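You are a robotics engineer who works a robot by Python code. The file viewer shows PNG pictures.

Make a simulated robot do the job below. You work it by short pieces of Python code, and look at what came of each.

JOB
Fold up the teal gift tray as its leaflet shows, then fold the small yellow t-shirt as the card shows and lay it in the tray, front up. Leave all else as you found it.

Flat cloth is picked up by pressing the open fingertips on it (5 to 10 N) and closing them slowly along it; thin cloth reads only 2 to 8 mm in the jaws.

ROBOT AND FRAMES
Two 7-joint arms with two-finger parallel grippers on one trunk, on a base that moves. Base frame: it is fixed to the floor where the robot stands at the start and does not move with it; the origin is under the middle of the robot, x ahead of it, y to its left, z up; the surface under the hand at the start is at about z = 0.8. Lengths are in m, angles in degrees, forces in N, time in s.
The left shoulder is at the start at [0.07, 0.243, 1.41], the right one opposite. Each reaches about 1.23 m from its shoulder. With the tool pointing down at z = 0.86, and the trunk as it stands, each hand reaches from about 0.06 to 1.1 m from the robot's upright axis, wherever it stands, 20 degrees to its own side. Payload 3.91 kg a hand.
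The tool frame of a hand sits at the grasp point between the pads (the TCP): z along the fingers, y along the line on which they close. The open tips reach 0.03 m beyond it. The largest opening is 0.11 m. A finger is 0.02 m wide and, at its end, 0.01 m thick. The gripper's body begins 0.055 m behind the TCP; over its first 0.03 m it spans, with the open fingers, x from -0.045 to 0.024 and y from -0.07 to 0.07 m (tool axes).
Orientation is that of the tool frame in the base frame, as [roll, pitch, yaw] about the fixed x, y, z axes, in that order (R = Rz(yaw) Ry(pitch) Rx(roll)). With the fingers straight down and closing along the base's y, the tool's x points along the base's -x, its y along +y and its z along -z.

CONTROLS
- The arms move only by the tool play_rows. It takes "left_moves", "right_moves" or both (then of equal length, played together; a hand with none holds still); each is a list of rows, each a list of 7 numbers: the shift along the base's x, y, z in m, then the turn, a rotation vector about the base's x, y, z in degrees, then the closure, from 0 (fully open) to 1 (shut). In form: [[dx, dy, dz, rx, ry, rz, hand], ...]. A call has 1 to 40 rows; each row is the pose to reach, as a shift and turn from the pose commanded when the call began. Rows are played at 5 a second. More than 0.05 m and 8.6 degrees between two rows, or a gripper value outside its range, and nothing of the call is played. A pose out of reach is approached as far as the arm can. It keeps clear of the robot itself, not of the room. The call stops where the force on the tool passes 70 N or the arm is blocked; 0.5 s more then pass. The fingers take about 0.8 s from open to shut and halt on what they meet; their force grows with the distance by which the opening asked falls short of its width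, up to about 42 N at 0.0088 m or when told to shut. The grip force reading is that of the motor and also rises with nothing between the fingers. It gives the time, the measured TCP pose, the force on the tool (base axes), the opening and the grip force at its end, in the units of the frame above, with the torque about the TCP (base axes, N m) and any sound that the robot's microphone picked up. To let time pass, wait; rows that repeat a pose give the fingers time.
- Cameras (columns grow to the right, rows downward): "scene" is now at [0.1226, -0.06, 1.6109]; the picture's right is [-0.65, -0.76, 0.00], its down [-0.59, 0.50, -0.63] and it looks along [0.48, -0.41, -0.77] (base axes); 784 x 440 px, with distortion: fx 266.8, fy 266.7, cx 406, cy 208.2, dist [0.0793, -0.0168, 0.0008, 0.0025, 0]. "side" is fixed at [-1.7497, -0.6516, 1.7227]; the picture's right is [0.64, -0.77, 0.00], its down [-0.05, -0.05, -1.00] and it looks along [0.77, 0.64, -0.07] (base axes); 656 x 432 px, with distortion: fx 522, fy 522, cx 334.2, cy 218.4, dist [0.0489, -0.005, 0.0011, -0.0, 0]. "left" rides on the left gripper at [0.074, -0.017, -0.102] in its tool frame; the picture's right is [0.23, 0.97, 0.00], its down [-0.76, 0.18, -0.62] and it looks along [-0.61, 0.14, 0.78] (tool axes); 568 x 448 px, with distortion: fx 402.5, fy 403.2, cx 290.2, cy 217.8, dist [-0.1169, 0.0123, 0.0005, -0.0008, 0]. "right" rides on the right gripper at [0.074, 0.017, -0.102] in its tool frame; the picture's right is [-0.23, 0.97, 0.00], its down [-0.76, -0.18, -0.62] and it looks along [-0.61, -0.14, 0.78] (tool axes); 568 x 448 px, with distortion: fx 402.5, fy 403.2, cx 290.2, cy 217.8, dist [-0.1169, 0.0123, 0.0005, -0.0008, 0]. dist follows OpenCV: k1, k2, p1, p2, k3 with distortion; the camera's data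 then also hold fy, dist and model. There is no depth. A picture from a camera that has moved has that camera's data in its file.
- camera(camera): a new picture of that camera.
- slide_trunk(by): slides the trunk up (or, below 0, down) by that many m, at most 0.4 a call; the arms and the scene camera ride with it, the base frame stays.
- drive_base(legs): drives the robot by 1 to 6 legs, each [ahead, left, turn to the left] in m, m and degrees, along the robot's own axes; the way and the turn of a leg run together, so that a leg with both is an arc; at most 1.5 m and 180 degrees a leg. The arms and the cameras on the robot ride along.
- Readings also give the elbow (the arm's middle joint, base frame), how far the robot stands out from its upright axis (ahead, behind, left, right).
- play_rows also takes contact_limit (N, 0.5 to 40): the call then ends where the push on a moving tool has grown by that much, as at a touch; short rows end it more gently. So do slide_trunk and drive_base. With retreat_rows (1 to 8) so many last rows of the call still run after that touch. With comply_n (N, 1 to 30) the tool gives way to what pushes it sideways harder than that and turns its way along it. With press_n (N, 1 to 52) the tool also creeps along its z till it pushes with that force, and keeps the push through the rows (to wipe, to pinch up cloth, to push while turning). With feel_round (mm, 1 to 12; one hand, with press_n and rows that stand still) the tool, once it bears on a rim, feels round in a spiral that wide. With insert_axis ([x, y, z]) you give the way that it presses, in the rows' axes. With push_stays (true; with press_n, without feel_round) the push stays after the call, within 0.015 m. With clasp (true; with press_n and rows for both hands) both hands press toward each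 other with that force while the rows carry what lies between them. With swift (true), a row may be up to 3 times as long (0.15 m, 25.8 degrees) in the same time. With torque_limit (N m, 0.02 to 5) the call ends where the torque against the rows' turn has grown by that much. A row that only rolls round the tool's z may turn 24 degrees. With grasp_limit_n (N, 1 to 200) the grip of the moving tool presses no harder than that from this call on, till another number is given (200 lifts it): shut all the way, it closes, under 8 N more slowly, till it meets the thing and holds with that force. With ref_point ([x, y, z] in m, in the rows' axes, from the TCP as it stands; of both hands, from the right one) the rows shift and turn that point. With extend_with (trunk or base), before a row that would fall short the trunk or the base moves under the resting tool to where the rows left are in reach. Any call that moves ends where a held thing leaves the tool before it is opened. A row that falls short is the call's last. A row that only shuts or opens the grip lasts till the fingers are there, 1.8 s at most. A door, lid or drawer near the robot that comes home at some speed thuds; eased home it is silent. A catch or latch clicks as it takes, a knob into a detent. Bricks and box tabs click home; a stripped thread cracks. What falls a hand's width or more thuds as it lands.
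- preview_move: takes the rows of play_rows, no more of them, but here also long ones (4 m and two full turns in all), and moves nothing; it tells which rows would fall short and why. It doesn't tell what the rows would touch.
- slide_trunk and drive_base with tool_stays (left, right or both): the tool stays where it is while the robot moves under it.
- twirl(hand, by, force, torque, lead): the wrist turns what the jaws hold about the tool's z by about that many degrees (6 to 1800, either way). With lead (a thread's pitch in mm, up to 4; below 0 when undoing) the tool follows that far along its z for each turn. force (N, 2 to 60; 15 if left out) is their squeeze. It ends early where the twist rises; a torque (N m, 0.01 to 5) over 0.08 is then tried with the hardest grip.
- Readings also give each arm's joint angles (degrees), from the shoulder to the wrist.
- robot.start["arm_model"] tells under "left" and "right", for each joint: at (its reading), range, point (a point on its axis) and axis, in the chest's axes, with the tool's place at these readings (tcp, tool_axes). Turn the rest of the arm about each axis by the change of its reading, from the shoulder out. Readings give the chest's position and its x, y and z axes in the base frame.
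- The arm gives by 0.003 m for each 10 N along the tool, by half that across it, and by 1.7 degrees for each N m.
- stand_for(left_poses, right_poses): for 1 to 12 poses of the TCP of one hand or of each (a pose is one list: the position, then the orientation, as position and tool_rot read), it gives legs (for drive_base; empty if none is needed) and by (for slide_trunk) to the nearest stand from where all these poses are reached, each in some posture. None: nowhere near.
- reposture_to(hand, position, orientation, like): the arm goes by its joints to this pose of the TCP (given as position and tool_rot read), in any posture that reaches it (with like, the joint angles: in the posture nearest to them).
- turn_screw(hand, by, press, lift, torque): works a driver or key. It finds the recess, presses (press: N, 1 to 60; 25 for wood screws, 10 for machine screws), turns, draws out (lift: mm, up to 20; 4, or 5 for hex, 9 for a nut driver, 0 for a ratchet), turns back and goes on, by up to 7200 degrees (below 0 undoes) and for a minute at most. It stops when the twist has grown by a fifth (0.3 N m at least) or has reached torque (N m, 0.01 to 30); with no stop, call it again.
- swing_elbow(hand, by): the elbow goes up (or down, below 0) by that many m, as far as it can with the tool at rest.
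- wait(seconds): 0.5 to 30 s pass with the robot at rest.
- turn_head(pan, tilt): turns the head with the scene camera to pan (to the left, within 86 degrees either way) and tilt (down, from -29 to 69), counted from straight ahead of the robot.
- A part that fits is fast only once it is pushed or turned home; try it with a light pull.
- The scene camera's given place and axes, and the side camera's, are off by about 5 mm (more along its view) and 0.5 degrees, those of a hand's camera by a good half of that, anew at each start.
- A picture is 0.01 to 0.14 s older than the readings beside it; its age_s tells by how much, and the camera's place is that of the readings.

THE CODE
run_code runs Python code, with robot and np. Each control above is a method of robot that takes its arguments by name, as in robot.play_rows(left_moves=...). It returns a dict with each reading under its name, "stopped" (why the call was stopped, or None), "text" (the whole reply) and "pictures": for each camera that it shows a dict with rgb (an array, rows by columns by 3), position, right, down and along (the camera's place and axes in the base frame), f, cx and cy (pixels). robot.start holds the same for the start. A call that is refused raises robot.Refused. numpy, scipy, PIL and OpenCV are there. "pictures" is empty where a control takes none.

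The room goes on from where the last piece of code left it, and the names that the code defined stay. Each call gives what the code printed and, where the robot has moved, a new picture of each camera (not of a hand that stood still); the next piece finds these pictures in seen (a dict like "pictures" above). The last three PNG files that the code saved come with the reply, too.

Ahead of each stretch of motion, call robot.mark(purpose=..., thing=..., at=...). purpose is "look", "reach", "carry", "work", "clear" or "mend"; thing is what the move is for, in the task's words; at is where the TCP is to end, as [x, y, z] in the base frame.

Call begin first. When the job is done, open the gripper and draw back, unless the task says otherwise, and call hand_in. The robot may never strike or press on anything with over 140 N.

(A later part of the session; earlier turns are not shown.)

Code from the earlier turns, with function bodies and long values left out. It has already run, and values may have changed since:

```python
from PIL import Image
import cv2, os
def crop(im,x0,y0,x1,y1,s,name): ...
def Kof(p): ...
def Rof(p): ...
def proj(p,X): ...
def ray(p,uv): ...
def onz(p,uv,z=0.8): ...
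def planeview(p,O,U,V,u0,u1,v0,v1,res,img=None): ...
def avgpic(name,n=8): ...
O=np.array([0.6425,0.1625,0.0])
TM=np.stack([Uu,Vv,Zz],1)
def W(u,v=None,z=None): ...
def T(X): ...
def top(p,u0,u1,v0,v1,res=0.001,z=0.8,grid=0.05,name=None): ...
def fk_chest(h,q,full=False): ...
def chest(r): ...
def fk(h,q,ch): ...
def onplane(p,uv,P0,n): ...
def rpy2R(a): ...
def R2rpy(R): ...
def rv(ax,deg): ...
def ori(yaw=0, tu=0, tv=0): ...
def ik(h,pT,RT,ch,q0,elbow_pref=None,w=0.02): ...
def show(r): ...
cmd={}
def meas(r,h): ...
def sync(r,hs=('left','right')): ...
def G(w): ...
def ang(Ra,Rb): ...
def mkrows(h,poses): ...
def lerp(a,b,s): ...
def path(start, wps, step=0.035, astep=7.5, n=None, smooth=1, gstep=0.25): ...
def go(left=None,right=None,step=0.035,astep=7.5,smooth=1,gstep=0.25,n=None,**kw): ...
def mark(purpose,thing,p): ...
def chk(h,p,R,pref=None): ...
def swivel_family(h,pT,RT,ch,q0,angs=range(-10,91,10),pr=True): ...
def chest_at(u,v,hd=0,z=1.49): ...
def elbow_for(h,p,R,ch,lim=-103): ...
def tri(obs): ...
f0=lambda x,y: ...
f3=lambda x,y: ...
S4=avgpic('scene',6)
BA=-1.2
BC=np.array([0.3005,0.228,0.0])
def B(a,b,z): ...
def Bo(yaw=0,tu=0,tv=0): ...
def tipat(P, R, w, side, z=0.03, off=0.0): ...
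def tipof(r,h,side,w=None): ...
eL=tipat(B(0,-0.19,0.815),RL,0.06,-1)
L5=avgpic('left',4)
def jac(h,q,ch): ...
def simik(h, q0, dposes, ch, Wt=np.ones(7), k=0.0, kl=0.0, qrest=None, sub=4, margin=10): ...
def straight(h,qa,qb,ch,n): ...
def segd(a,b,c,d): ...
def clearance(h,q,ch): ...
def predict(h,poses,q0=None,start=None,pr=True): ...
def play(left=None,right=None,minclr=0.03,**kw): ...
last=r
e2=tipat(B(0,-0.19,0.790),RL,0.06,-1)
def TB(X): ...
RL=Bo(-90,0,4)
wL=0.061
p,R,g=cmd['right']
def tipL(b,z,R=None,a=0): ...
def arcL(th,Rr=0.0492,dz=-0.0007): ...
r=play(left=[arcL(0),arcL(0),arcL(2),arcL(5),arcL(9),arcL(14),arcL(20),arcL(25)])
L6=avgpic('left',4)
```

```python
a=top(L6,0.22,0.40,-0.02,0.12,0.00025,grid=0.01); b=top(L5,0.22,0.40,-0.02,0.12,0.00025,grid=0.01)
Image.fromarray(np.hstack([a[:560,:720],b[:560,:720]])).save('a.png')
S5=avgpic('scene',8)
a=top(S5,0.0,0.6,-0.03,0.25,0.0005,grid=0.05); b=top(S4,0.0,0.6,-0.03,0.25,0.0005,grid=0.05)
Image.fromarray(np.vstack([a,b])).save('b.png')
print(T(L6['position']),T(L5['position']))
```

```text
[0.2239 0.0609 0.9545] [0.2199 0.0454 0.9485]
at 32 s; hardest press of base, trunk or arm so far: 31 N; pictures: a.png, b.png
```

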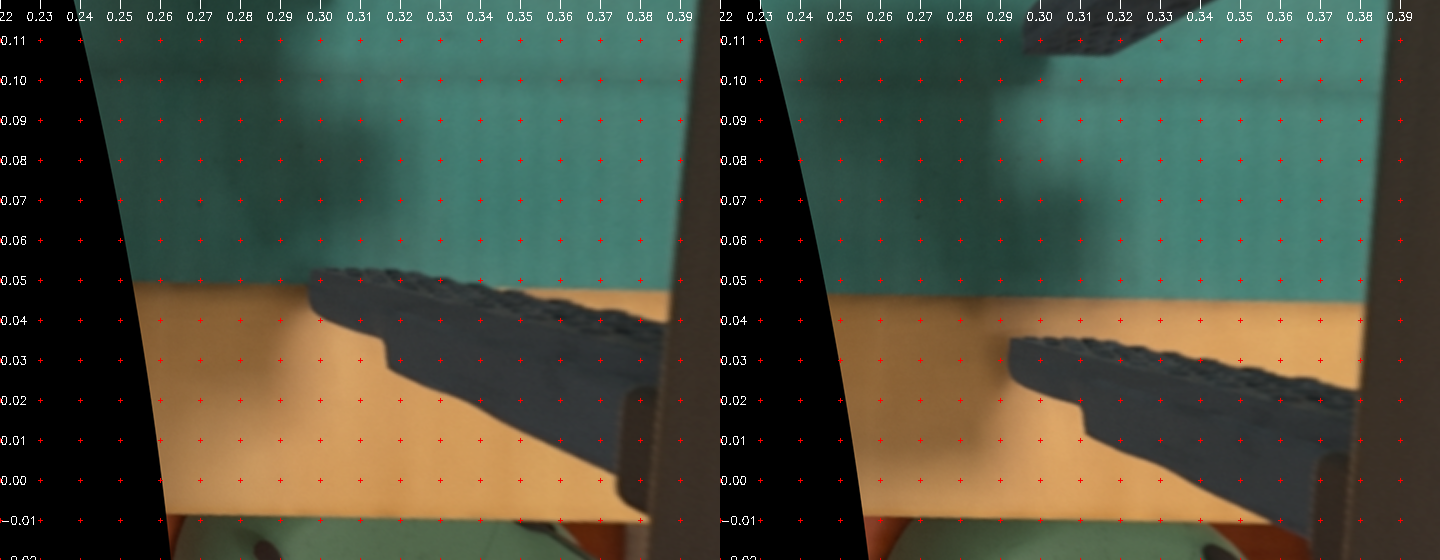

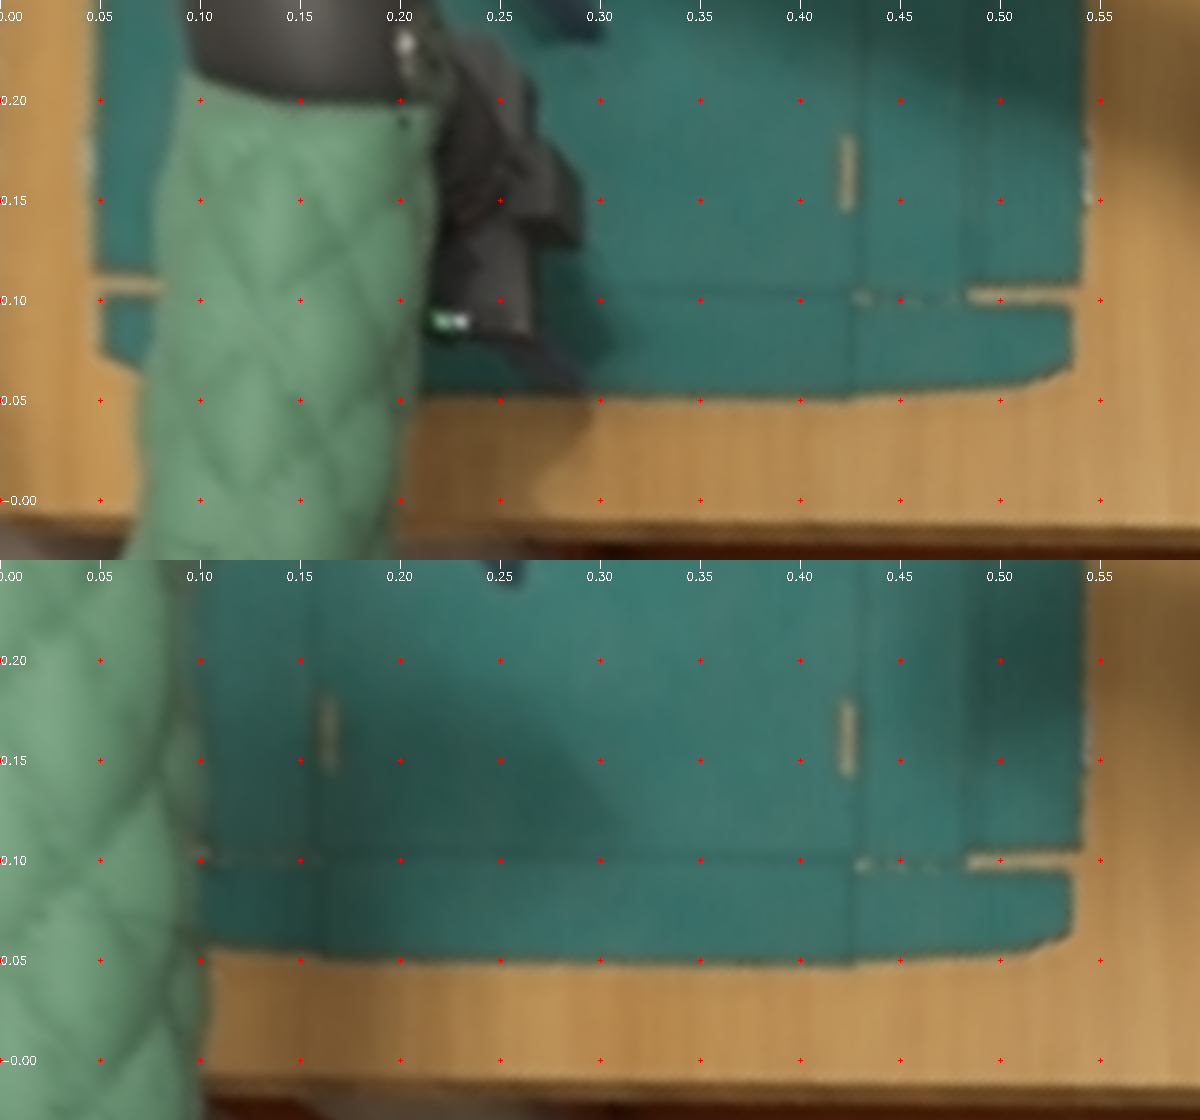

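```python
BC=B(0,0.0033,0)
p,R,g=cmd['right']
def arcL(th,Rr=0.0475,dz=-0.0007): 
    t=np.radians(th); return tipL(-0.130-Rr*np.cos(t),0.801+dz+Rr*np.sin(t))
mark('work','teal gift tray',tipL(-0.11,0.83)[0])
r=play(left=[tipL(-0.186,0.815),tipL(-0.188,0.805),tipL(-0.187,0.8),tipL(-0.184,0.7998),tipL(-0.181,0.7998),tipL(-0.1775,0.7998),arcL(0),arcL(4),arcL(9),arcL(14)],right=[(p-[0,0,0.003],R,g),(p-[0,0,0.006],R,g)])
print(TB(tipof(r,'left',-1)),r['pictures'].keys())
F=np.array(r['left_wrist_force'])@TM
PP=[r['pictures'].get('left')]
if F[1]<-2:
    r=play(left=[arcL(20),arcL(27),arcL(35),arcL(43),arcL(50)]); print(TB(tipof(r,'left',-1)))
L6=avgpic('left',2); top(L6,0.22,0.40,-0.02,0.12,0.00025,grid=0.01,name='a.png')
```

```text
pred left min clr 0.104 lever at [ 0.22 -0.43  1.01] end el [ 0.22 -0.43  1.01] [ 21.  22. -41.  95.  29. -93. -80.]
  pred right min clr 0.255 wallL at [0.75 0.08 1.13] end el [0.75 0.08 1.13] [ 47.   8. -61.  57.  44. -81. -20.]
stopped: None | t 34.3
left T [0.2976 0.0843 0.8438] z [-0.    0.07 -1.  ] y [0.02 1.   0.07] F [-0.   0.1  0.5] M [-0.01 -0.03 -0.01] w 0.0589 g 0.0 el [ 0.22 -0.43  1.01] q [ 21  22 -41  94  29 -92 -80]
right T [0.2993 0.2879 0.8328] z [-0.  0. -1.] y [-0.02 -1.    0.  ] F [ 1.2  0.8 18.9] M [-0.08 -0.1   0.03] w 0.1094 g 0.1 el [0.75 0.08 1.13] q [ 47   8 -61  57  44 -81 -20]
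  > left joints allow a turn about the tool's z of: [110.0, -130.0]
  > right joints allow a turn about the tool's z of: [210.0, -160.0]
  > hardest press of base, trunk or arm so far: 31 N
  > stops so far: 2
[ 0.     -0.1744  0.8119] dict_keys([])
at 34 s; hardest press of base, trunk or arm so far: 31 N; pictures: scene, left, side, a.png
```

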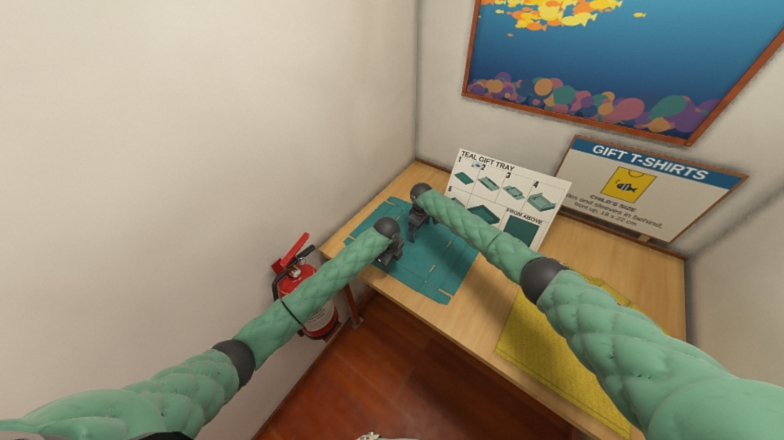

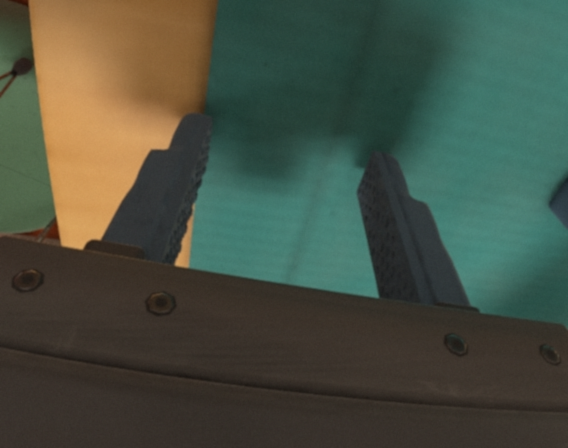

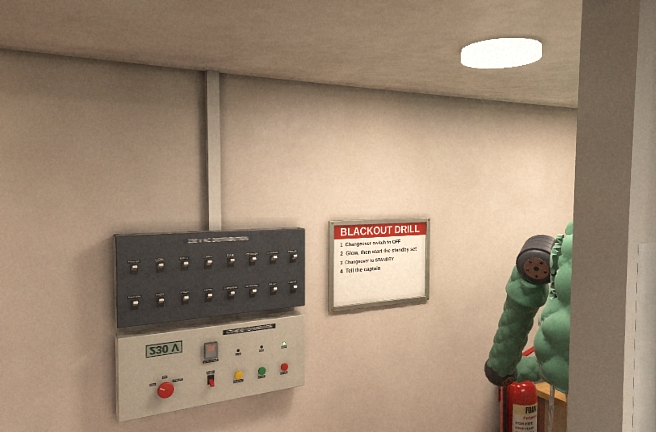

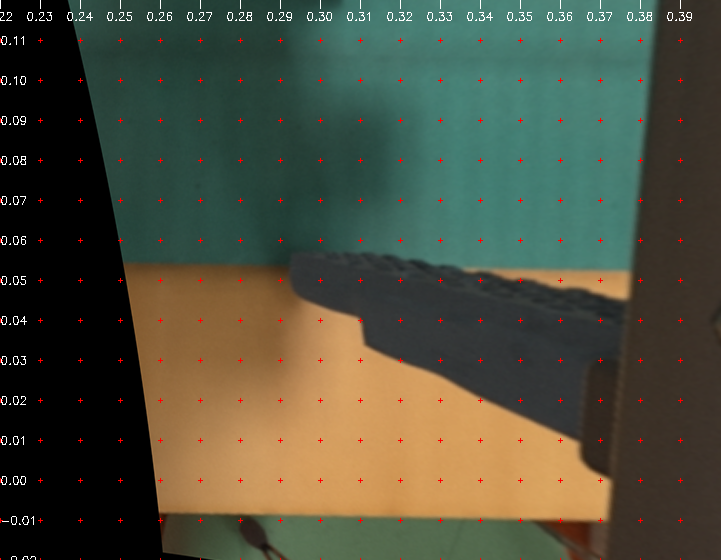

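```python
BC=B(0,0.0045,0)
RS=Bo(-90,0,45)
s0=tipat([0.335,-0.05,0.778],RS,0.06,-1)
pL=cmd['left'][0]
mark('reach','teal gift tray',s0[0])
mid=tipat([0.32,-0.035,0.835],Bo(-90,0,30),0.06,-1)
p,R,g=cmd['right']; print(p)
go(left=[mid,s0],step=0.025,preview=True)
r=go(left=[mid,s0],right=[(np.array([p[0],p[1],0.8312]),R,g)],step=0.025)
```

```text
[0.3008 0.2873 0.8235]
  pred left min clr 0.105 lever at [ 0.21 -0.45  1.01] end el [ 0.24 -0.68  1.01] [ -7.  32. -34. 113.  11. -44. -75.]
every row is in reach
  pred left min clr 0.105 lever at [ 0.21 -0.45  1.01] end el [ 0.24 -0.68  1.01] [ -7.  32. -34. 113.  11. -44. -75.]
  pred right min clr 0.254 wallL at [0.75 0.08 1.13] end el [0.75 0.08 1.13] [ 47.   9. -61.  58.  44. -82. -20.]
stopped: None | t 36.4
left T [ 0.3348 -0.0495  0.821 ] z [ 0.01  0.71 -0.71] y [0.02 0.71 0.71] F [-0.5  0.5  0.7] M [-0.11 -0.04 -0.03] w 0.0589 g 0.0 el [ 0.25 -0.68  1.01] q [ -7  32 -33 113  11 -44 -75]
right T [0.2997 0.2863 0.8329] z [-0.  0. -1.] y [-0.02 -1.    0.  ] F [0.5 0.3 3.7] M [-0.04 -0.07 -0.03] w 0.1099 g 0.1 el [0.75 0.08 1.13] q [ 47   8 -61  57  44 -82 -20]
  > left joints allow a turn about the tool's z of: [200.0, -100.0]
  > right joints allow a turn about the tool's z of: [210.0, -160.0]
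  > hardest press of base, trunk or arm so far: 31 N
  > stops so far: 2
at 36 s; hardest press of base, trunk or arm so far: 31 N; pictures: scene, left, side
```

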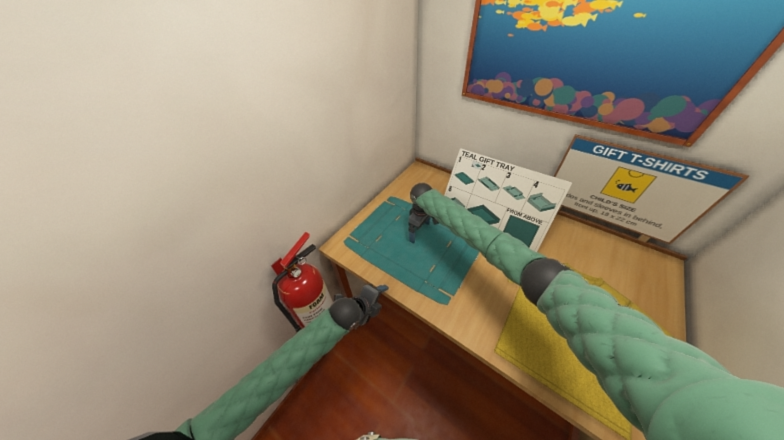

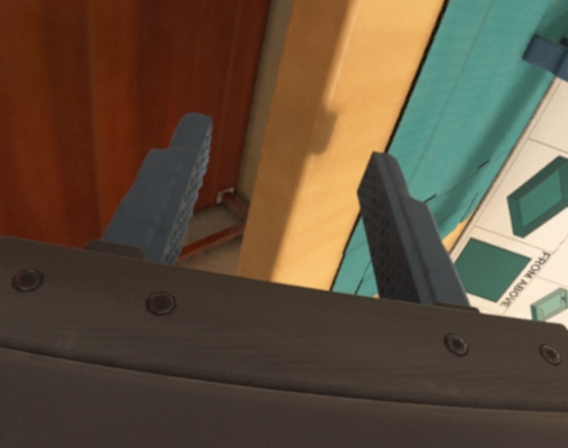

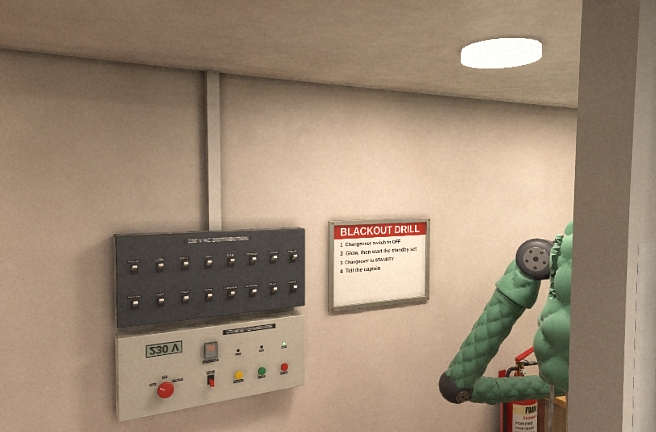

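```python
L7=avgpic('left',3); R7=avgpic('right',3)
p,R,g=cmd['right']
mark('work','teal gift tray',p+[0.035,-0.083,0])
r=go(right=[(p+[0.018,-0.042,0],R,g)],step=0.012)
L8=avgpic('left',3); R8=avgpic('right',3)
a=top(L7,0.28,0.58,-0.03,0.13,0.0003,grid=0.01,z=0.802); b=top(L8,0.28,0.58,-0.03,0.13,0.0003,grid=0.01,z=0.802)
Image.fromarray(np.vstack([a,b])).save('a.png')
a=top(R7,0.15,0.38,0.2,0.44,0.0004,grid=0.01,z=0.802); b=top(R8,0.15,0.38,0.2,0.44,0.0004,grid=0.01,z=0.802)
Image.fromarray(np.hstack([a,b])).save('b.png')
```

```text
pred right min clr 0.238 table at [0.78 0.07 1.11] end el [0.78 0.07 1.11] [ 44.  12. -61.  66.  43. -84. -15.]
stopped: None | t 37.8
left T [ 0.3347 -0.0496  0.8208] z [ 0.01  0.7  -0.71] y [0.02 0.71 0.7 ] F [-0.5  0.5  0.7] M [-0.12 -0.06 -0.04] w 0.0589 g 0.2 el [ 0.25 -0.68  1.01] q [ -7  32 -33 113  11 -44 -75]
right T [0.318  0.2449 0.8329] z [-0.  0. -1.] y [-0.02 -1.    0.  ] F [0.2 0.7 3.6] M [-0.03 -0.06  0.01] w 0.1098 g 0.1 el [0.79 0.07 1.1 ] q [ 44  11 -61  66  42 -84 -16]
  > right joints allow a turn about the tool's z of: [210.0, -160.0]
  > hardest press of base, trunk or arm so far: 31 N
  > stops so far: 2
at 38 s; hardest press of base, trunk or arm so far: 31 N; pictures: scene, right, side, a.png, b.png
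```

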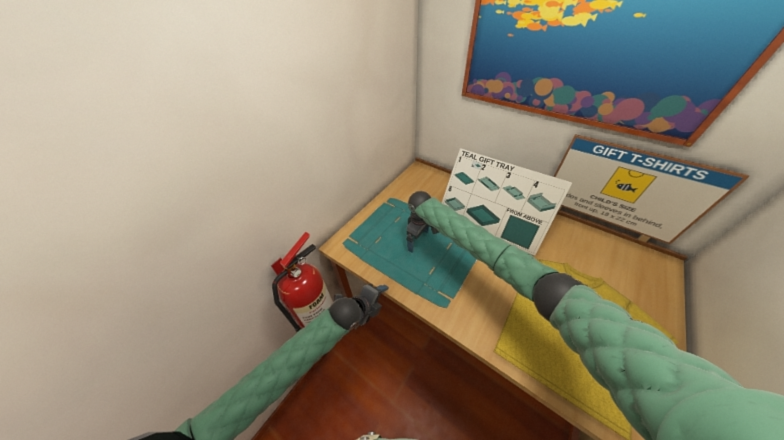

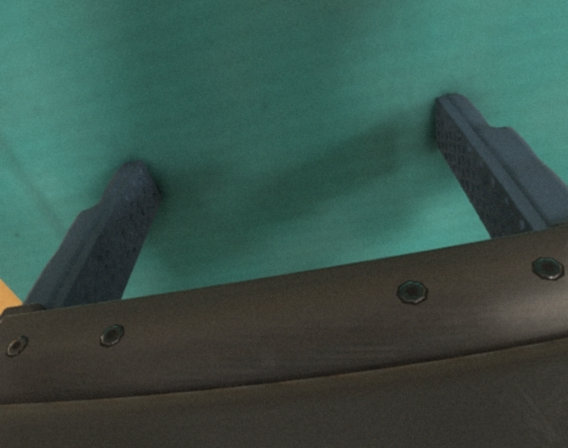

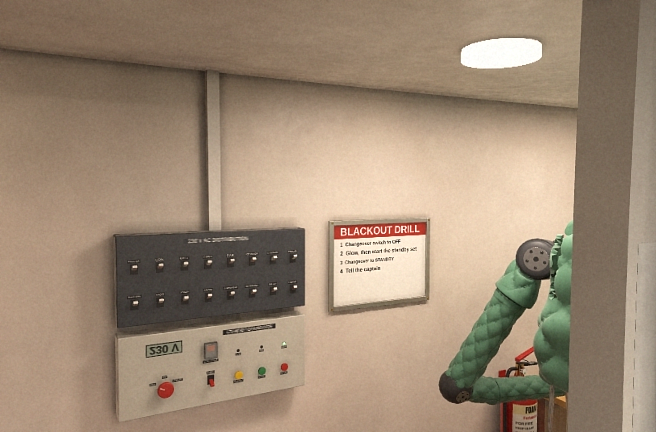

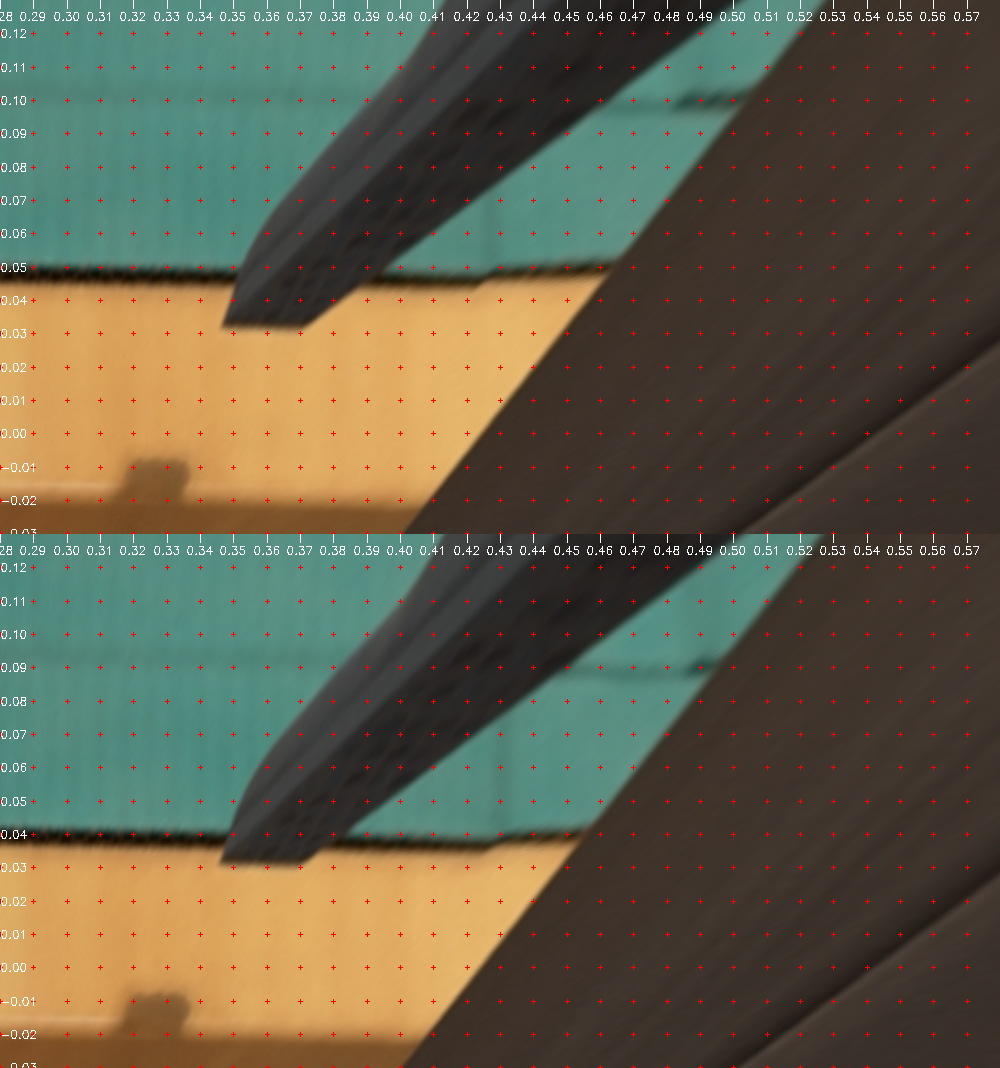

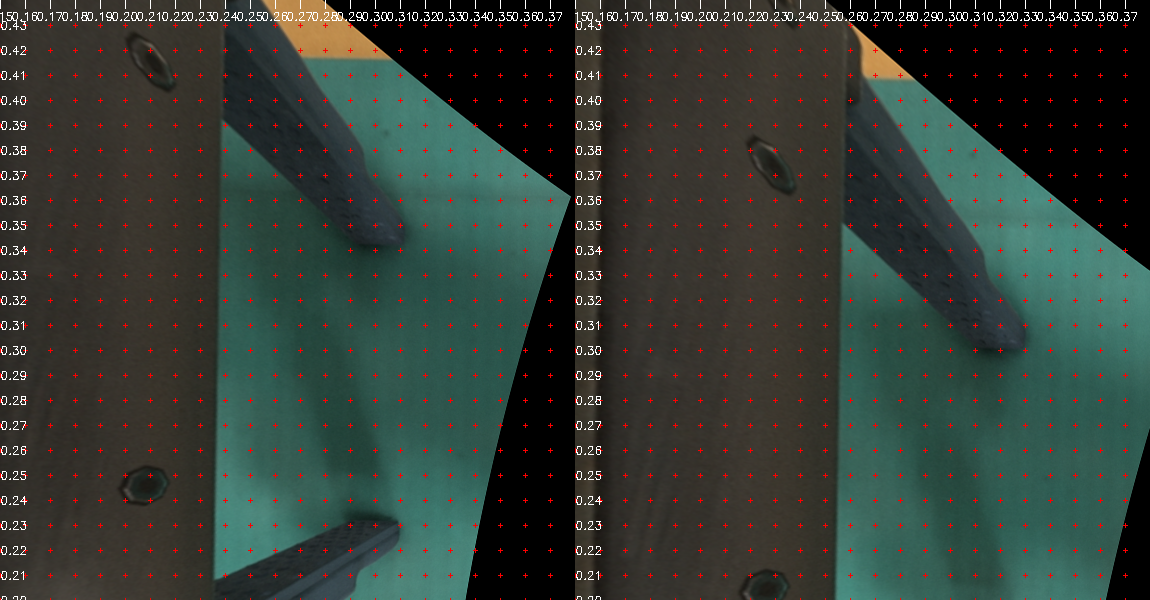

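```python
BC=np.array([0.304,0.2265,0])
RR=Bo(90,0,-2.2)
def tipR(a,b,z,R=None,w=0.11): return tipat(B(a,b,z),RR if R is None else R,w,-1)
mark('reach','teal gift tray',tipR(-0.004,0.187,0.801)[0])
p,R,g=cmd['right']
r=go(right=[(p+[0,0.005,0.014],RR,0),tipR(-0.006,0.187,0.814),tipR(-0.006,0.187,0.8004)],step=0.02,smooth=0.5)
print(TB(tipof(r,'right',-1)))
R9=avgpic('right',3); top(R9,0.2,0.40,0.28,0.46,0.0003,grid=0.01,z=0.802,name='a.png')
```

```text
pred right min clr 0.241 table at [0.78 0.07 1.11] end el [0.7  0.09 1.16] [ 52.   4. -58.  41.  47. -78. -30.]
stopped: None | t 40.0
left T [ 0.3349 -0.0496  0.8208] z [ 0.01  0.7  -0.71] y [0.02 0.71 0.7 ] F [-0.7  0.7  0.7] M [-0.13 -0.06 -0.05] w 0.0589 g 0.1 el [ 0.25 -0.68  1.01] q [ -7  32 -33 113  11 -44 -75]
right T [0.3005 0.3595 0.8332] z [-0.   -0.04 -1.  ] y [-0.02 -1.    0.04] F [0.  0.  0.2] M [0. 0. 0.] w 0.1101 g 0.1 el [0.71 0.09 1.16] q [ 52   4 -58  42  47 -79 -30]
  > right joints allow a turn about the tool's z of: [220.0, -140.0]
  > hardest press of base, trunk or arm so far: 31 N
  > stops so far: 2
[-0.0064  0.1867  0.8011]
at 40 s; hardest press of base, trunk or arm so far: 31 N; pictures: scene, right, side, a.png
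```

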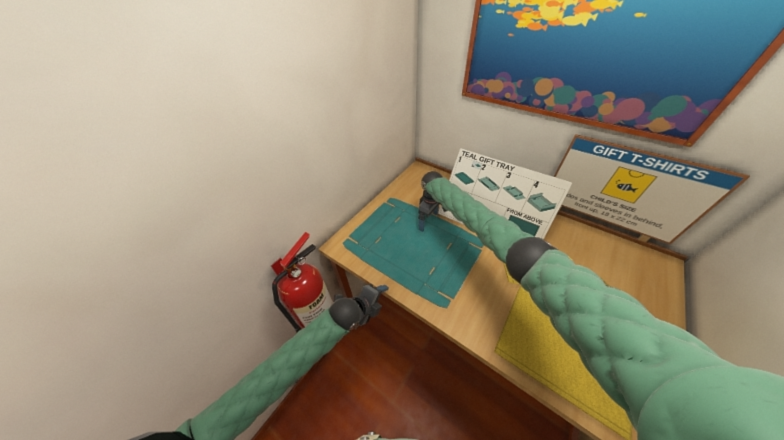

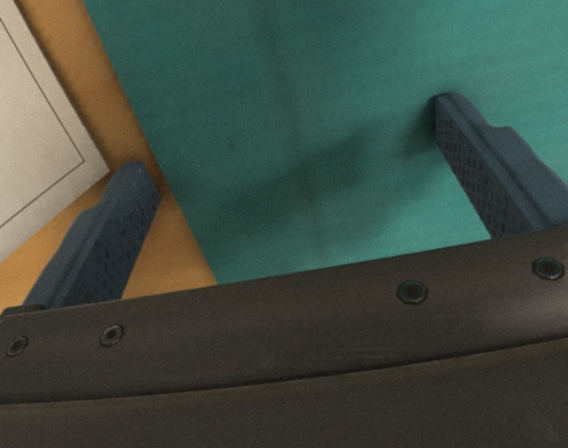

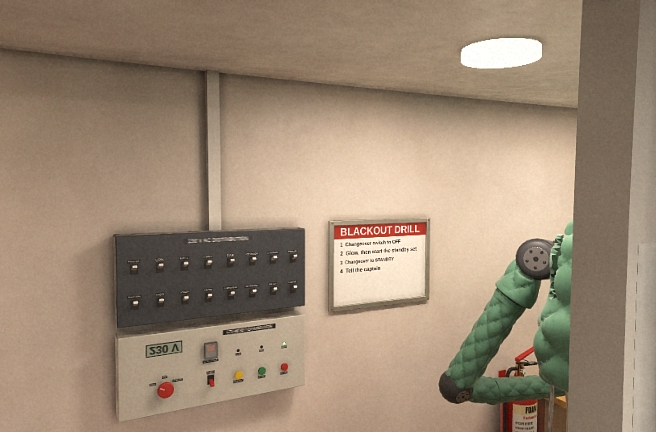

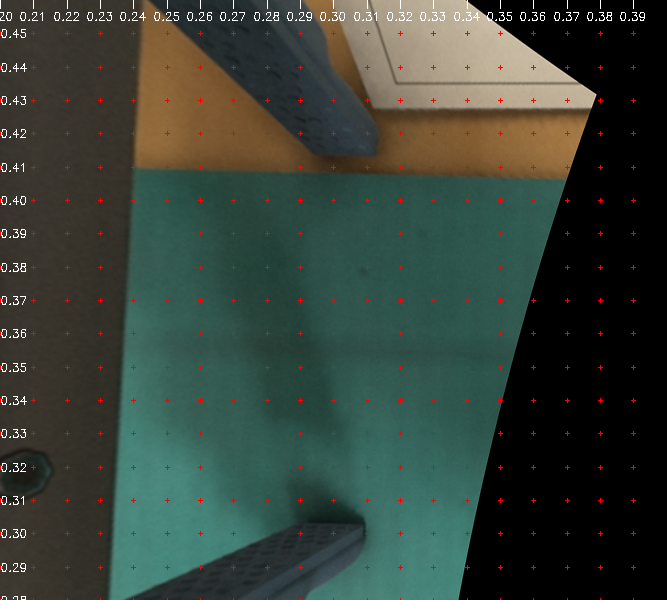

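```python
e=tipR(-0.002,0.182-0.074,0.8000)
mark('work','teal gift tray',e[0])
r=go(right=[tipR(-0.004,0.182,0.7998),e],step=0.012,smooth=0)
print(TB(tipof(r,'right',-1)))
L9=avgpic('left',3); R9=avgpic('right',3); top(R9,0.2,0.40,0.2,0.38,0.0003,grid=0.01,z=0.802,name='a.png')
top(L9,0.28,0.5,-0.06,0.1,0.0003,grid=0.01,z=0.802,name='b.png')
```

```text
pred right min clr 0.253 table at [0.75 0.07 1.12] end el [0.75 0.07 1.12] [ 46.   8. -59.  58.  44. -83. -21.]
stopped: None | t 42.0
left T [ 0.3347 -0.0496  0.8207] z [ 0.01  0.7  -0.71] y [0.02 0.71 0.7 ] F [-0.7  0.6  0.7] M [-0.12 -0.07 -0.05] w 0.0589 g 0.0 el [ 0.25 -0.68  1.01] q [ -7  32 -33 113  11 -44 -75]
right T [0.3033 0.2802 0.8323] z [-0.   -0.04 -1.  ] y [-0.02 -1.    0.04] F [ 0.1 -0.5  0.3] M [ 0.02 -0.02 -0.01] w 0.1099 g 0.1 el [0.76 0.08 1.12] q [ 46   9 -60  58  45 -83 -20]
  > right joints allow a turn about the tool's z of: [210.0, -160.0]
  > hardest press of base, trunk or arm so far: 31 N
  > stops so far: 2
[-0.0019  0.1075  0.8003]
at 42 s; hardest press of base, trunk or arm so far: 31 N; pictures: scene, right, side, a.png, b.png
```

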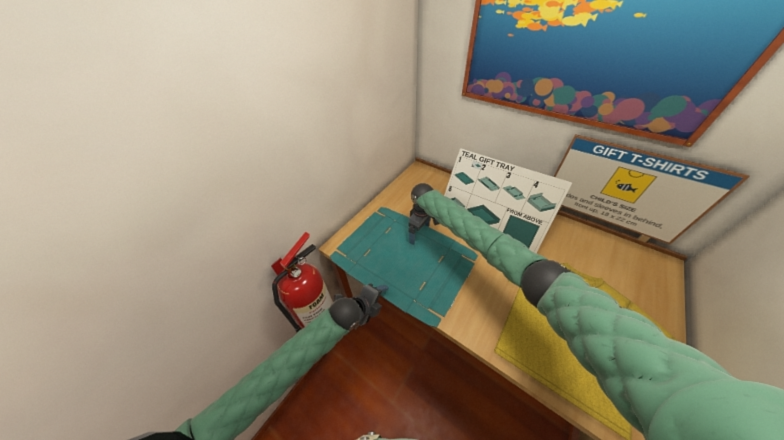

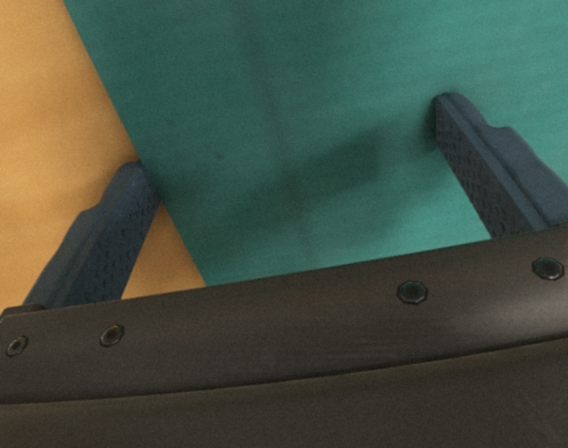

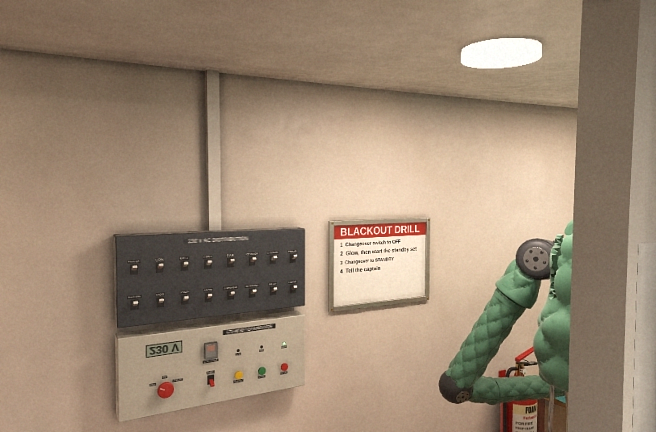

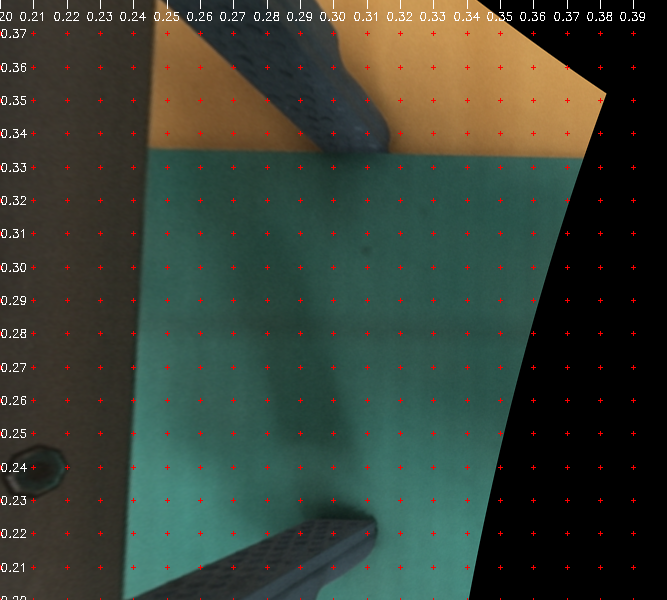

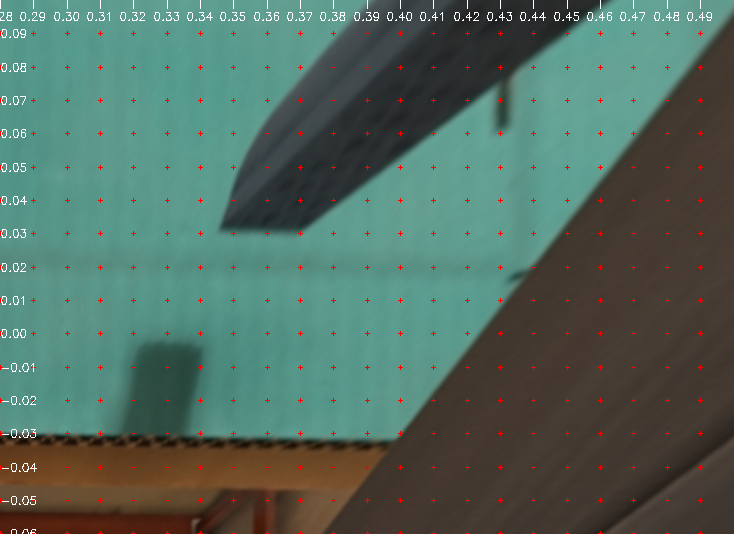

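```python
BC=np.array([0.304,0.152,0])
def tS(b,z,a=0.003,R=None): return tipat(B(a,b,z),RS if R is None else R,0.059,-1)[:2]+(G(0.06),)
def arcS(th,r=0.034,hb=-0.130,hz=0.8015,t=0.0014):
    x=np.radians(th); return tS(hb-r*np.cos(x)-t*np.sin(x),hz+r*np.sin(x)-t*np.cos(x))
mark('work','teal gift tray',arcS(90)[0])
hold=tipR(0,0.182,0.7968,Bo(90,0,-0.3))
Lp=path(cmd['left'],[tS(-0.171,0.781)],step=0.016)+[tS(-0.169,0.790),tS(-0.168,0.799),tS(-0.166,0.808),tS(-0.162,0.816),arcS(45)]
r=play(left=Lp,right=[lerp(cmd['right'],hold,0.5),hold])
La=avgpic('left',1)
r=play(left=[arcS(60),arcS(75),arcS(90)])
Lb=avgpic('left',1)
Image.fromarray(np.hstack([La['rgb'],Lb['rgb']])).save('a.png')
```

```text
pred left min clr 0.121 ext at [ 0.23 -0.65  1.01] end el [ 0.22 -0.64  1.01] [ -1.  32. -33. 113.  16. -49. -76.]
  pred right min clr 0.251 table at [0.76 0.07 1.12] end el [0.76 0.07 1.12] [ 46.   9. -61.  59.  43. -82. -19.]
stopped: None | t 43.9
left T [ 0.304  -0.0083  0.8657] z [ 0.01  0.7  -0.72] y [0.01 0.72 0.7 ] F [ -0.5 -13.   -2.3] M [-0.44 -0.07 -0.05] w 0.0603 g 6.4 el [ 0.22 -0.64  1.02] q [ -1  33 -34 113  16 -49 -76]
right T [0.3054 0.2821 0.8362] z [-0.01 -0.02 -1.  ] y [-0.02 -1.    0.02] F [-0.5  8.8 18.2] M [-0.87 -0.02 -0.01] w 0.109 g 0.0 el [0.76 0.08 1.12] q [ 46   9 -60  58  45 -82 -20]
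  > left joints allow a turn about the tool's z of: [200.0, -110.0]
  > right joints allow a turn about the tool's z of: [210.0, -160.0]
  > hardest press of base, trunk or arm so far: 31 N
  > stops so far: 2
  pred left min clr 0.134 lever at [ 0.22 -0.62  1.01] end el [ 0.22 -0.62  1.01] [  2.  32. -34. 112.  17. -51. -76.]
stopped: None | t 45.0
left T [0.3048 0.0156 0.8769] z [ 0.01  0.69 -0.72] y [0.01 0.72 0.69] F [ -0.3 -14.3  -2.8] M [-0.55 -0.11 -0.12] w 0.0605 g 6.2 el [ 0.22 -0.61  1.01] q [  2  32 -34 112  17 -51 -76]
right T [0.3056 0.2827 0.8366] z [-0.01 -0.02 -1.  ] y [-0.02 -1.    0.02] F [-0.9 10.8 18.4] M [-0.81 -0.1   0.01] w 0.1088 g 0.0 el [0.76 0.08 1.12] q [ 46   9 -60  58  44 -82 -20]
  > left joints allow a turn about the tool's z of: [200.0, -110.0]
  > hardest press of base, trunk or arm so far: 31 N
  > stops so far: 2
at 45 s; hardest press of base, trunk or arm so far: 31 N; pictures: scene, right, left, side, a.png
```

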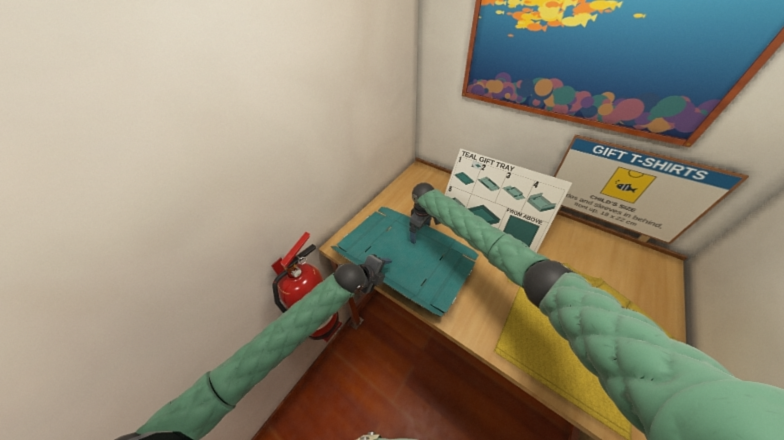

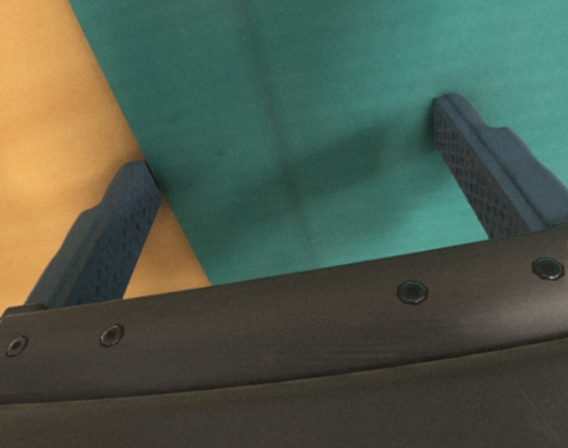

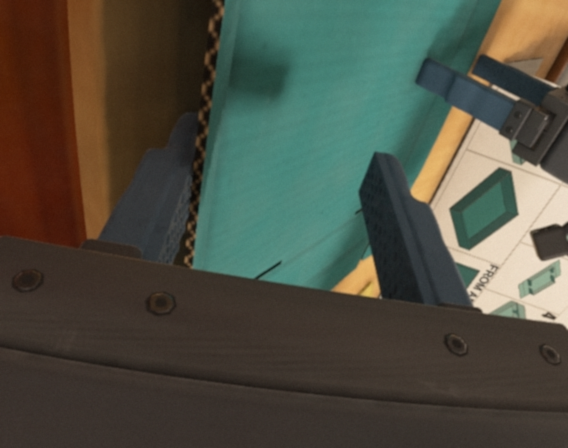

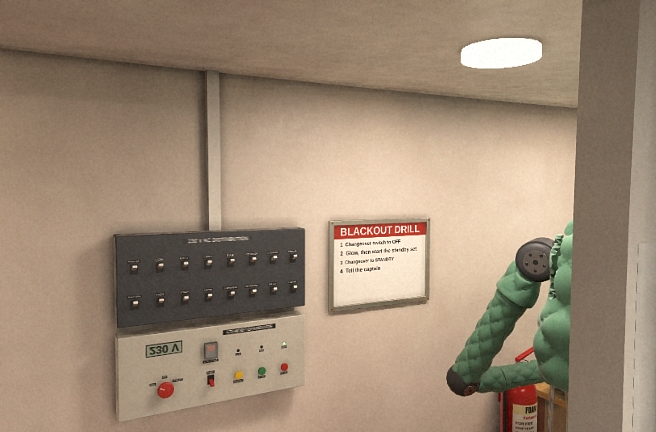

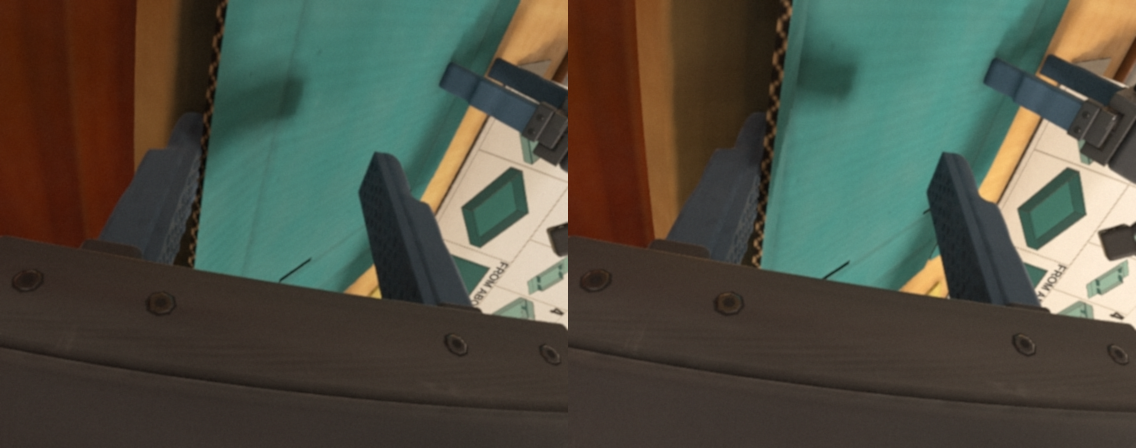

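```python
DIM=dict(A=0.134,Bh=0.130,H=0.052,Ho=0.054,S=0.008,Hi=0.052,E=0.110)
def blank(c,yaw=0,pitch=0,roll=0,wf=0,wb=0,ears=(0,0,0,0),ends=((0,0,0),(0,0,0))):
    # returns dict name-> polygon (table frame). ears: FL,FR,BL,BR ; ends: left,right (outer,strip,inner)
    D=DIM; A,Bh,H=D['A'],D['Bh'],D['H']; Rb=rv([0,0,1],yaw)@rv([1,0,0],pitch)@rv([0,1,0],roll); out={}
    f=lambda P:np.array(c)+np.array(P,float)@Rb.T
    out['base']=f([[-A,-Bh,0],[A,-Bh,0],[A,Bh,0],[-A,Bh,0]])
    for sa in (-1,1):
        for sb in (-1,1): out['slot%d%d'%(sa,sb)]=f([[sa*0.1275,sb*0.050,0],[sa*0.1275,sb*0.086,0],[sa*0.132,sb*0.086,0],[sa*0.132,sb*0.050,0]])
    for sb,th,nm in ((-1,wf,'F'),(1,wb,'B')):
        t=np.radians(th); up=np.array([0,sb*np.cos(t),np.sin(t)]); nin=np.array([0,-sb*np.sin(t),np.cos(t)]); o=np.array([0,sb*Bh,0]); ex=np.array([1.,0,0])
        out['wall'+nm]=f([o-A*ex,o+A*ex,o+A*ex+H*up,o-A*ex+H*up])
        for sa,n2 in ((-1,'L'),(1,'R')):
            e=np.radians(ears[(0 if sb<0 else 2)+(0 if sa<0 else 1)]); d=sa*ex*np.cos(e)+nin*np.sin(e); oo=o+sa*A*ex
            out['ear'+nm+n2]=f([oo+x*d+y*up for x,y in [(0,0.002),(0.105,0.003),(0.11,0.007),(0.11,0.035),(0.087,0.045),(0,0.050)]])
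    for sa,(t1,t2,t3),nm in ((-1,ends[0],'L'),(1,ends[1],'R')):
        o=np.array([sa*A,0,0]); ey=np.array([0,1.,0]); t=0
        for dt,Ln,hw,n2 in ((t1,D['Ho'],0.13,'out'),(t2,D['S'],0.13,'strip'),(t3,D['Hi'],0.124,'in')):
            t+=np.radians(dt); d=np.array([sa*np.cos(t),0,np.sin(t)])
            out[n2+nm]=f([o-hw*ey,o+hw*ey,o+hw*ey+Ln*d,o-hw*ey+Ln*d]); o=o+Ln*d
    return out
def overlay(p,polys,s=2,box=None,col=(255,0,255),img=None):
    im=p['rgb'] if img is None else img
    x0,y0,x1,y1=box or (0,0,im.shape[1],im.shape[0])
    im=cv2.resize(im[y0:y1,x0:x1],None,fx=s,fy=s,interpolation=cv2.INTER_CUBIC).copy()
    for k,P in polys.items():
        P=np.array(P); Q=np.vstack([np.linspace(P[i],P[(i+1)%len(P)],40) for i in range(len(P))])
        uv=proj(p,O+Q@TM.T)
        for j,(a,b) in enumerate(zip(uv,uv[1:])):
            if a[0]>-1e3 and b[0]>-1e3 and np.linalg.norm(a-b)<100 and j%2==0:
                cv2.line(im,tuple(((a-[x0,y0]+0.5)*s-0.5).round().astype(int).tolist()),tuple(((b-[x0,y0]+0.5)*s-0.5).round().astype(int).tolist()),col,1,cv2.LINE_AA)
    return im
def save(im,n): Image.fromarray(im).save(n)
Lb=avgpic('left',3); Sb=avgpic('scene',6)
def lifted(pitch,wf):
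    piv=np.array([0.304,0.152+0.13,0.803]); c=piv+rv([1,0,0],pitch)@np.array([0,-0.13,0]); return blank(c,BA,pitch,0,wf,-pitch)
save(overlay(Lb,lifted(-4,60),2),'a.png'); save(overlay(Sb,lifted(-4,60),7,(320,195,490,325)),'b.png')
print(TB(tipof(last,'left',-1)))
```

```text
[ 0.0036 -0.1374  0.8343]
at 45 s; hardest press of base, trunk or arm so far: 31 N; pictures: a.png, b.png
```

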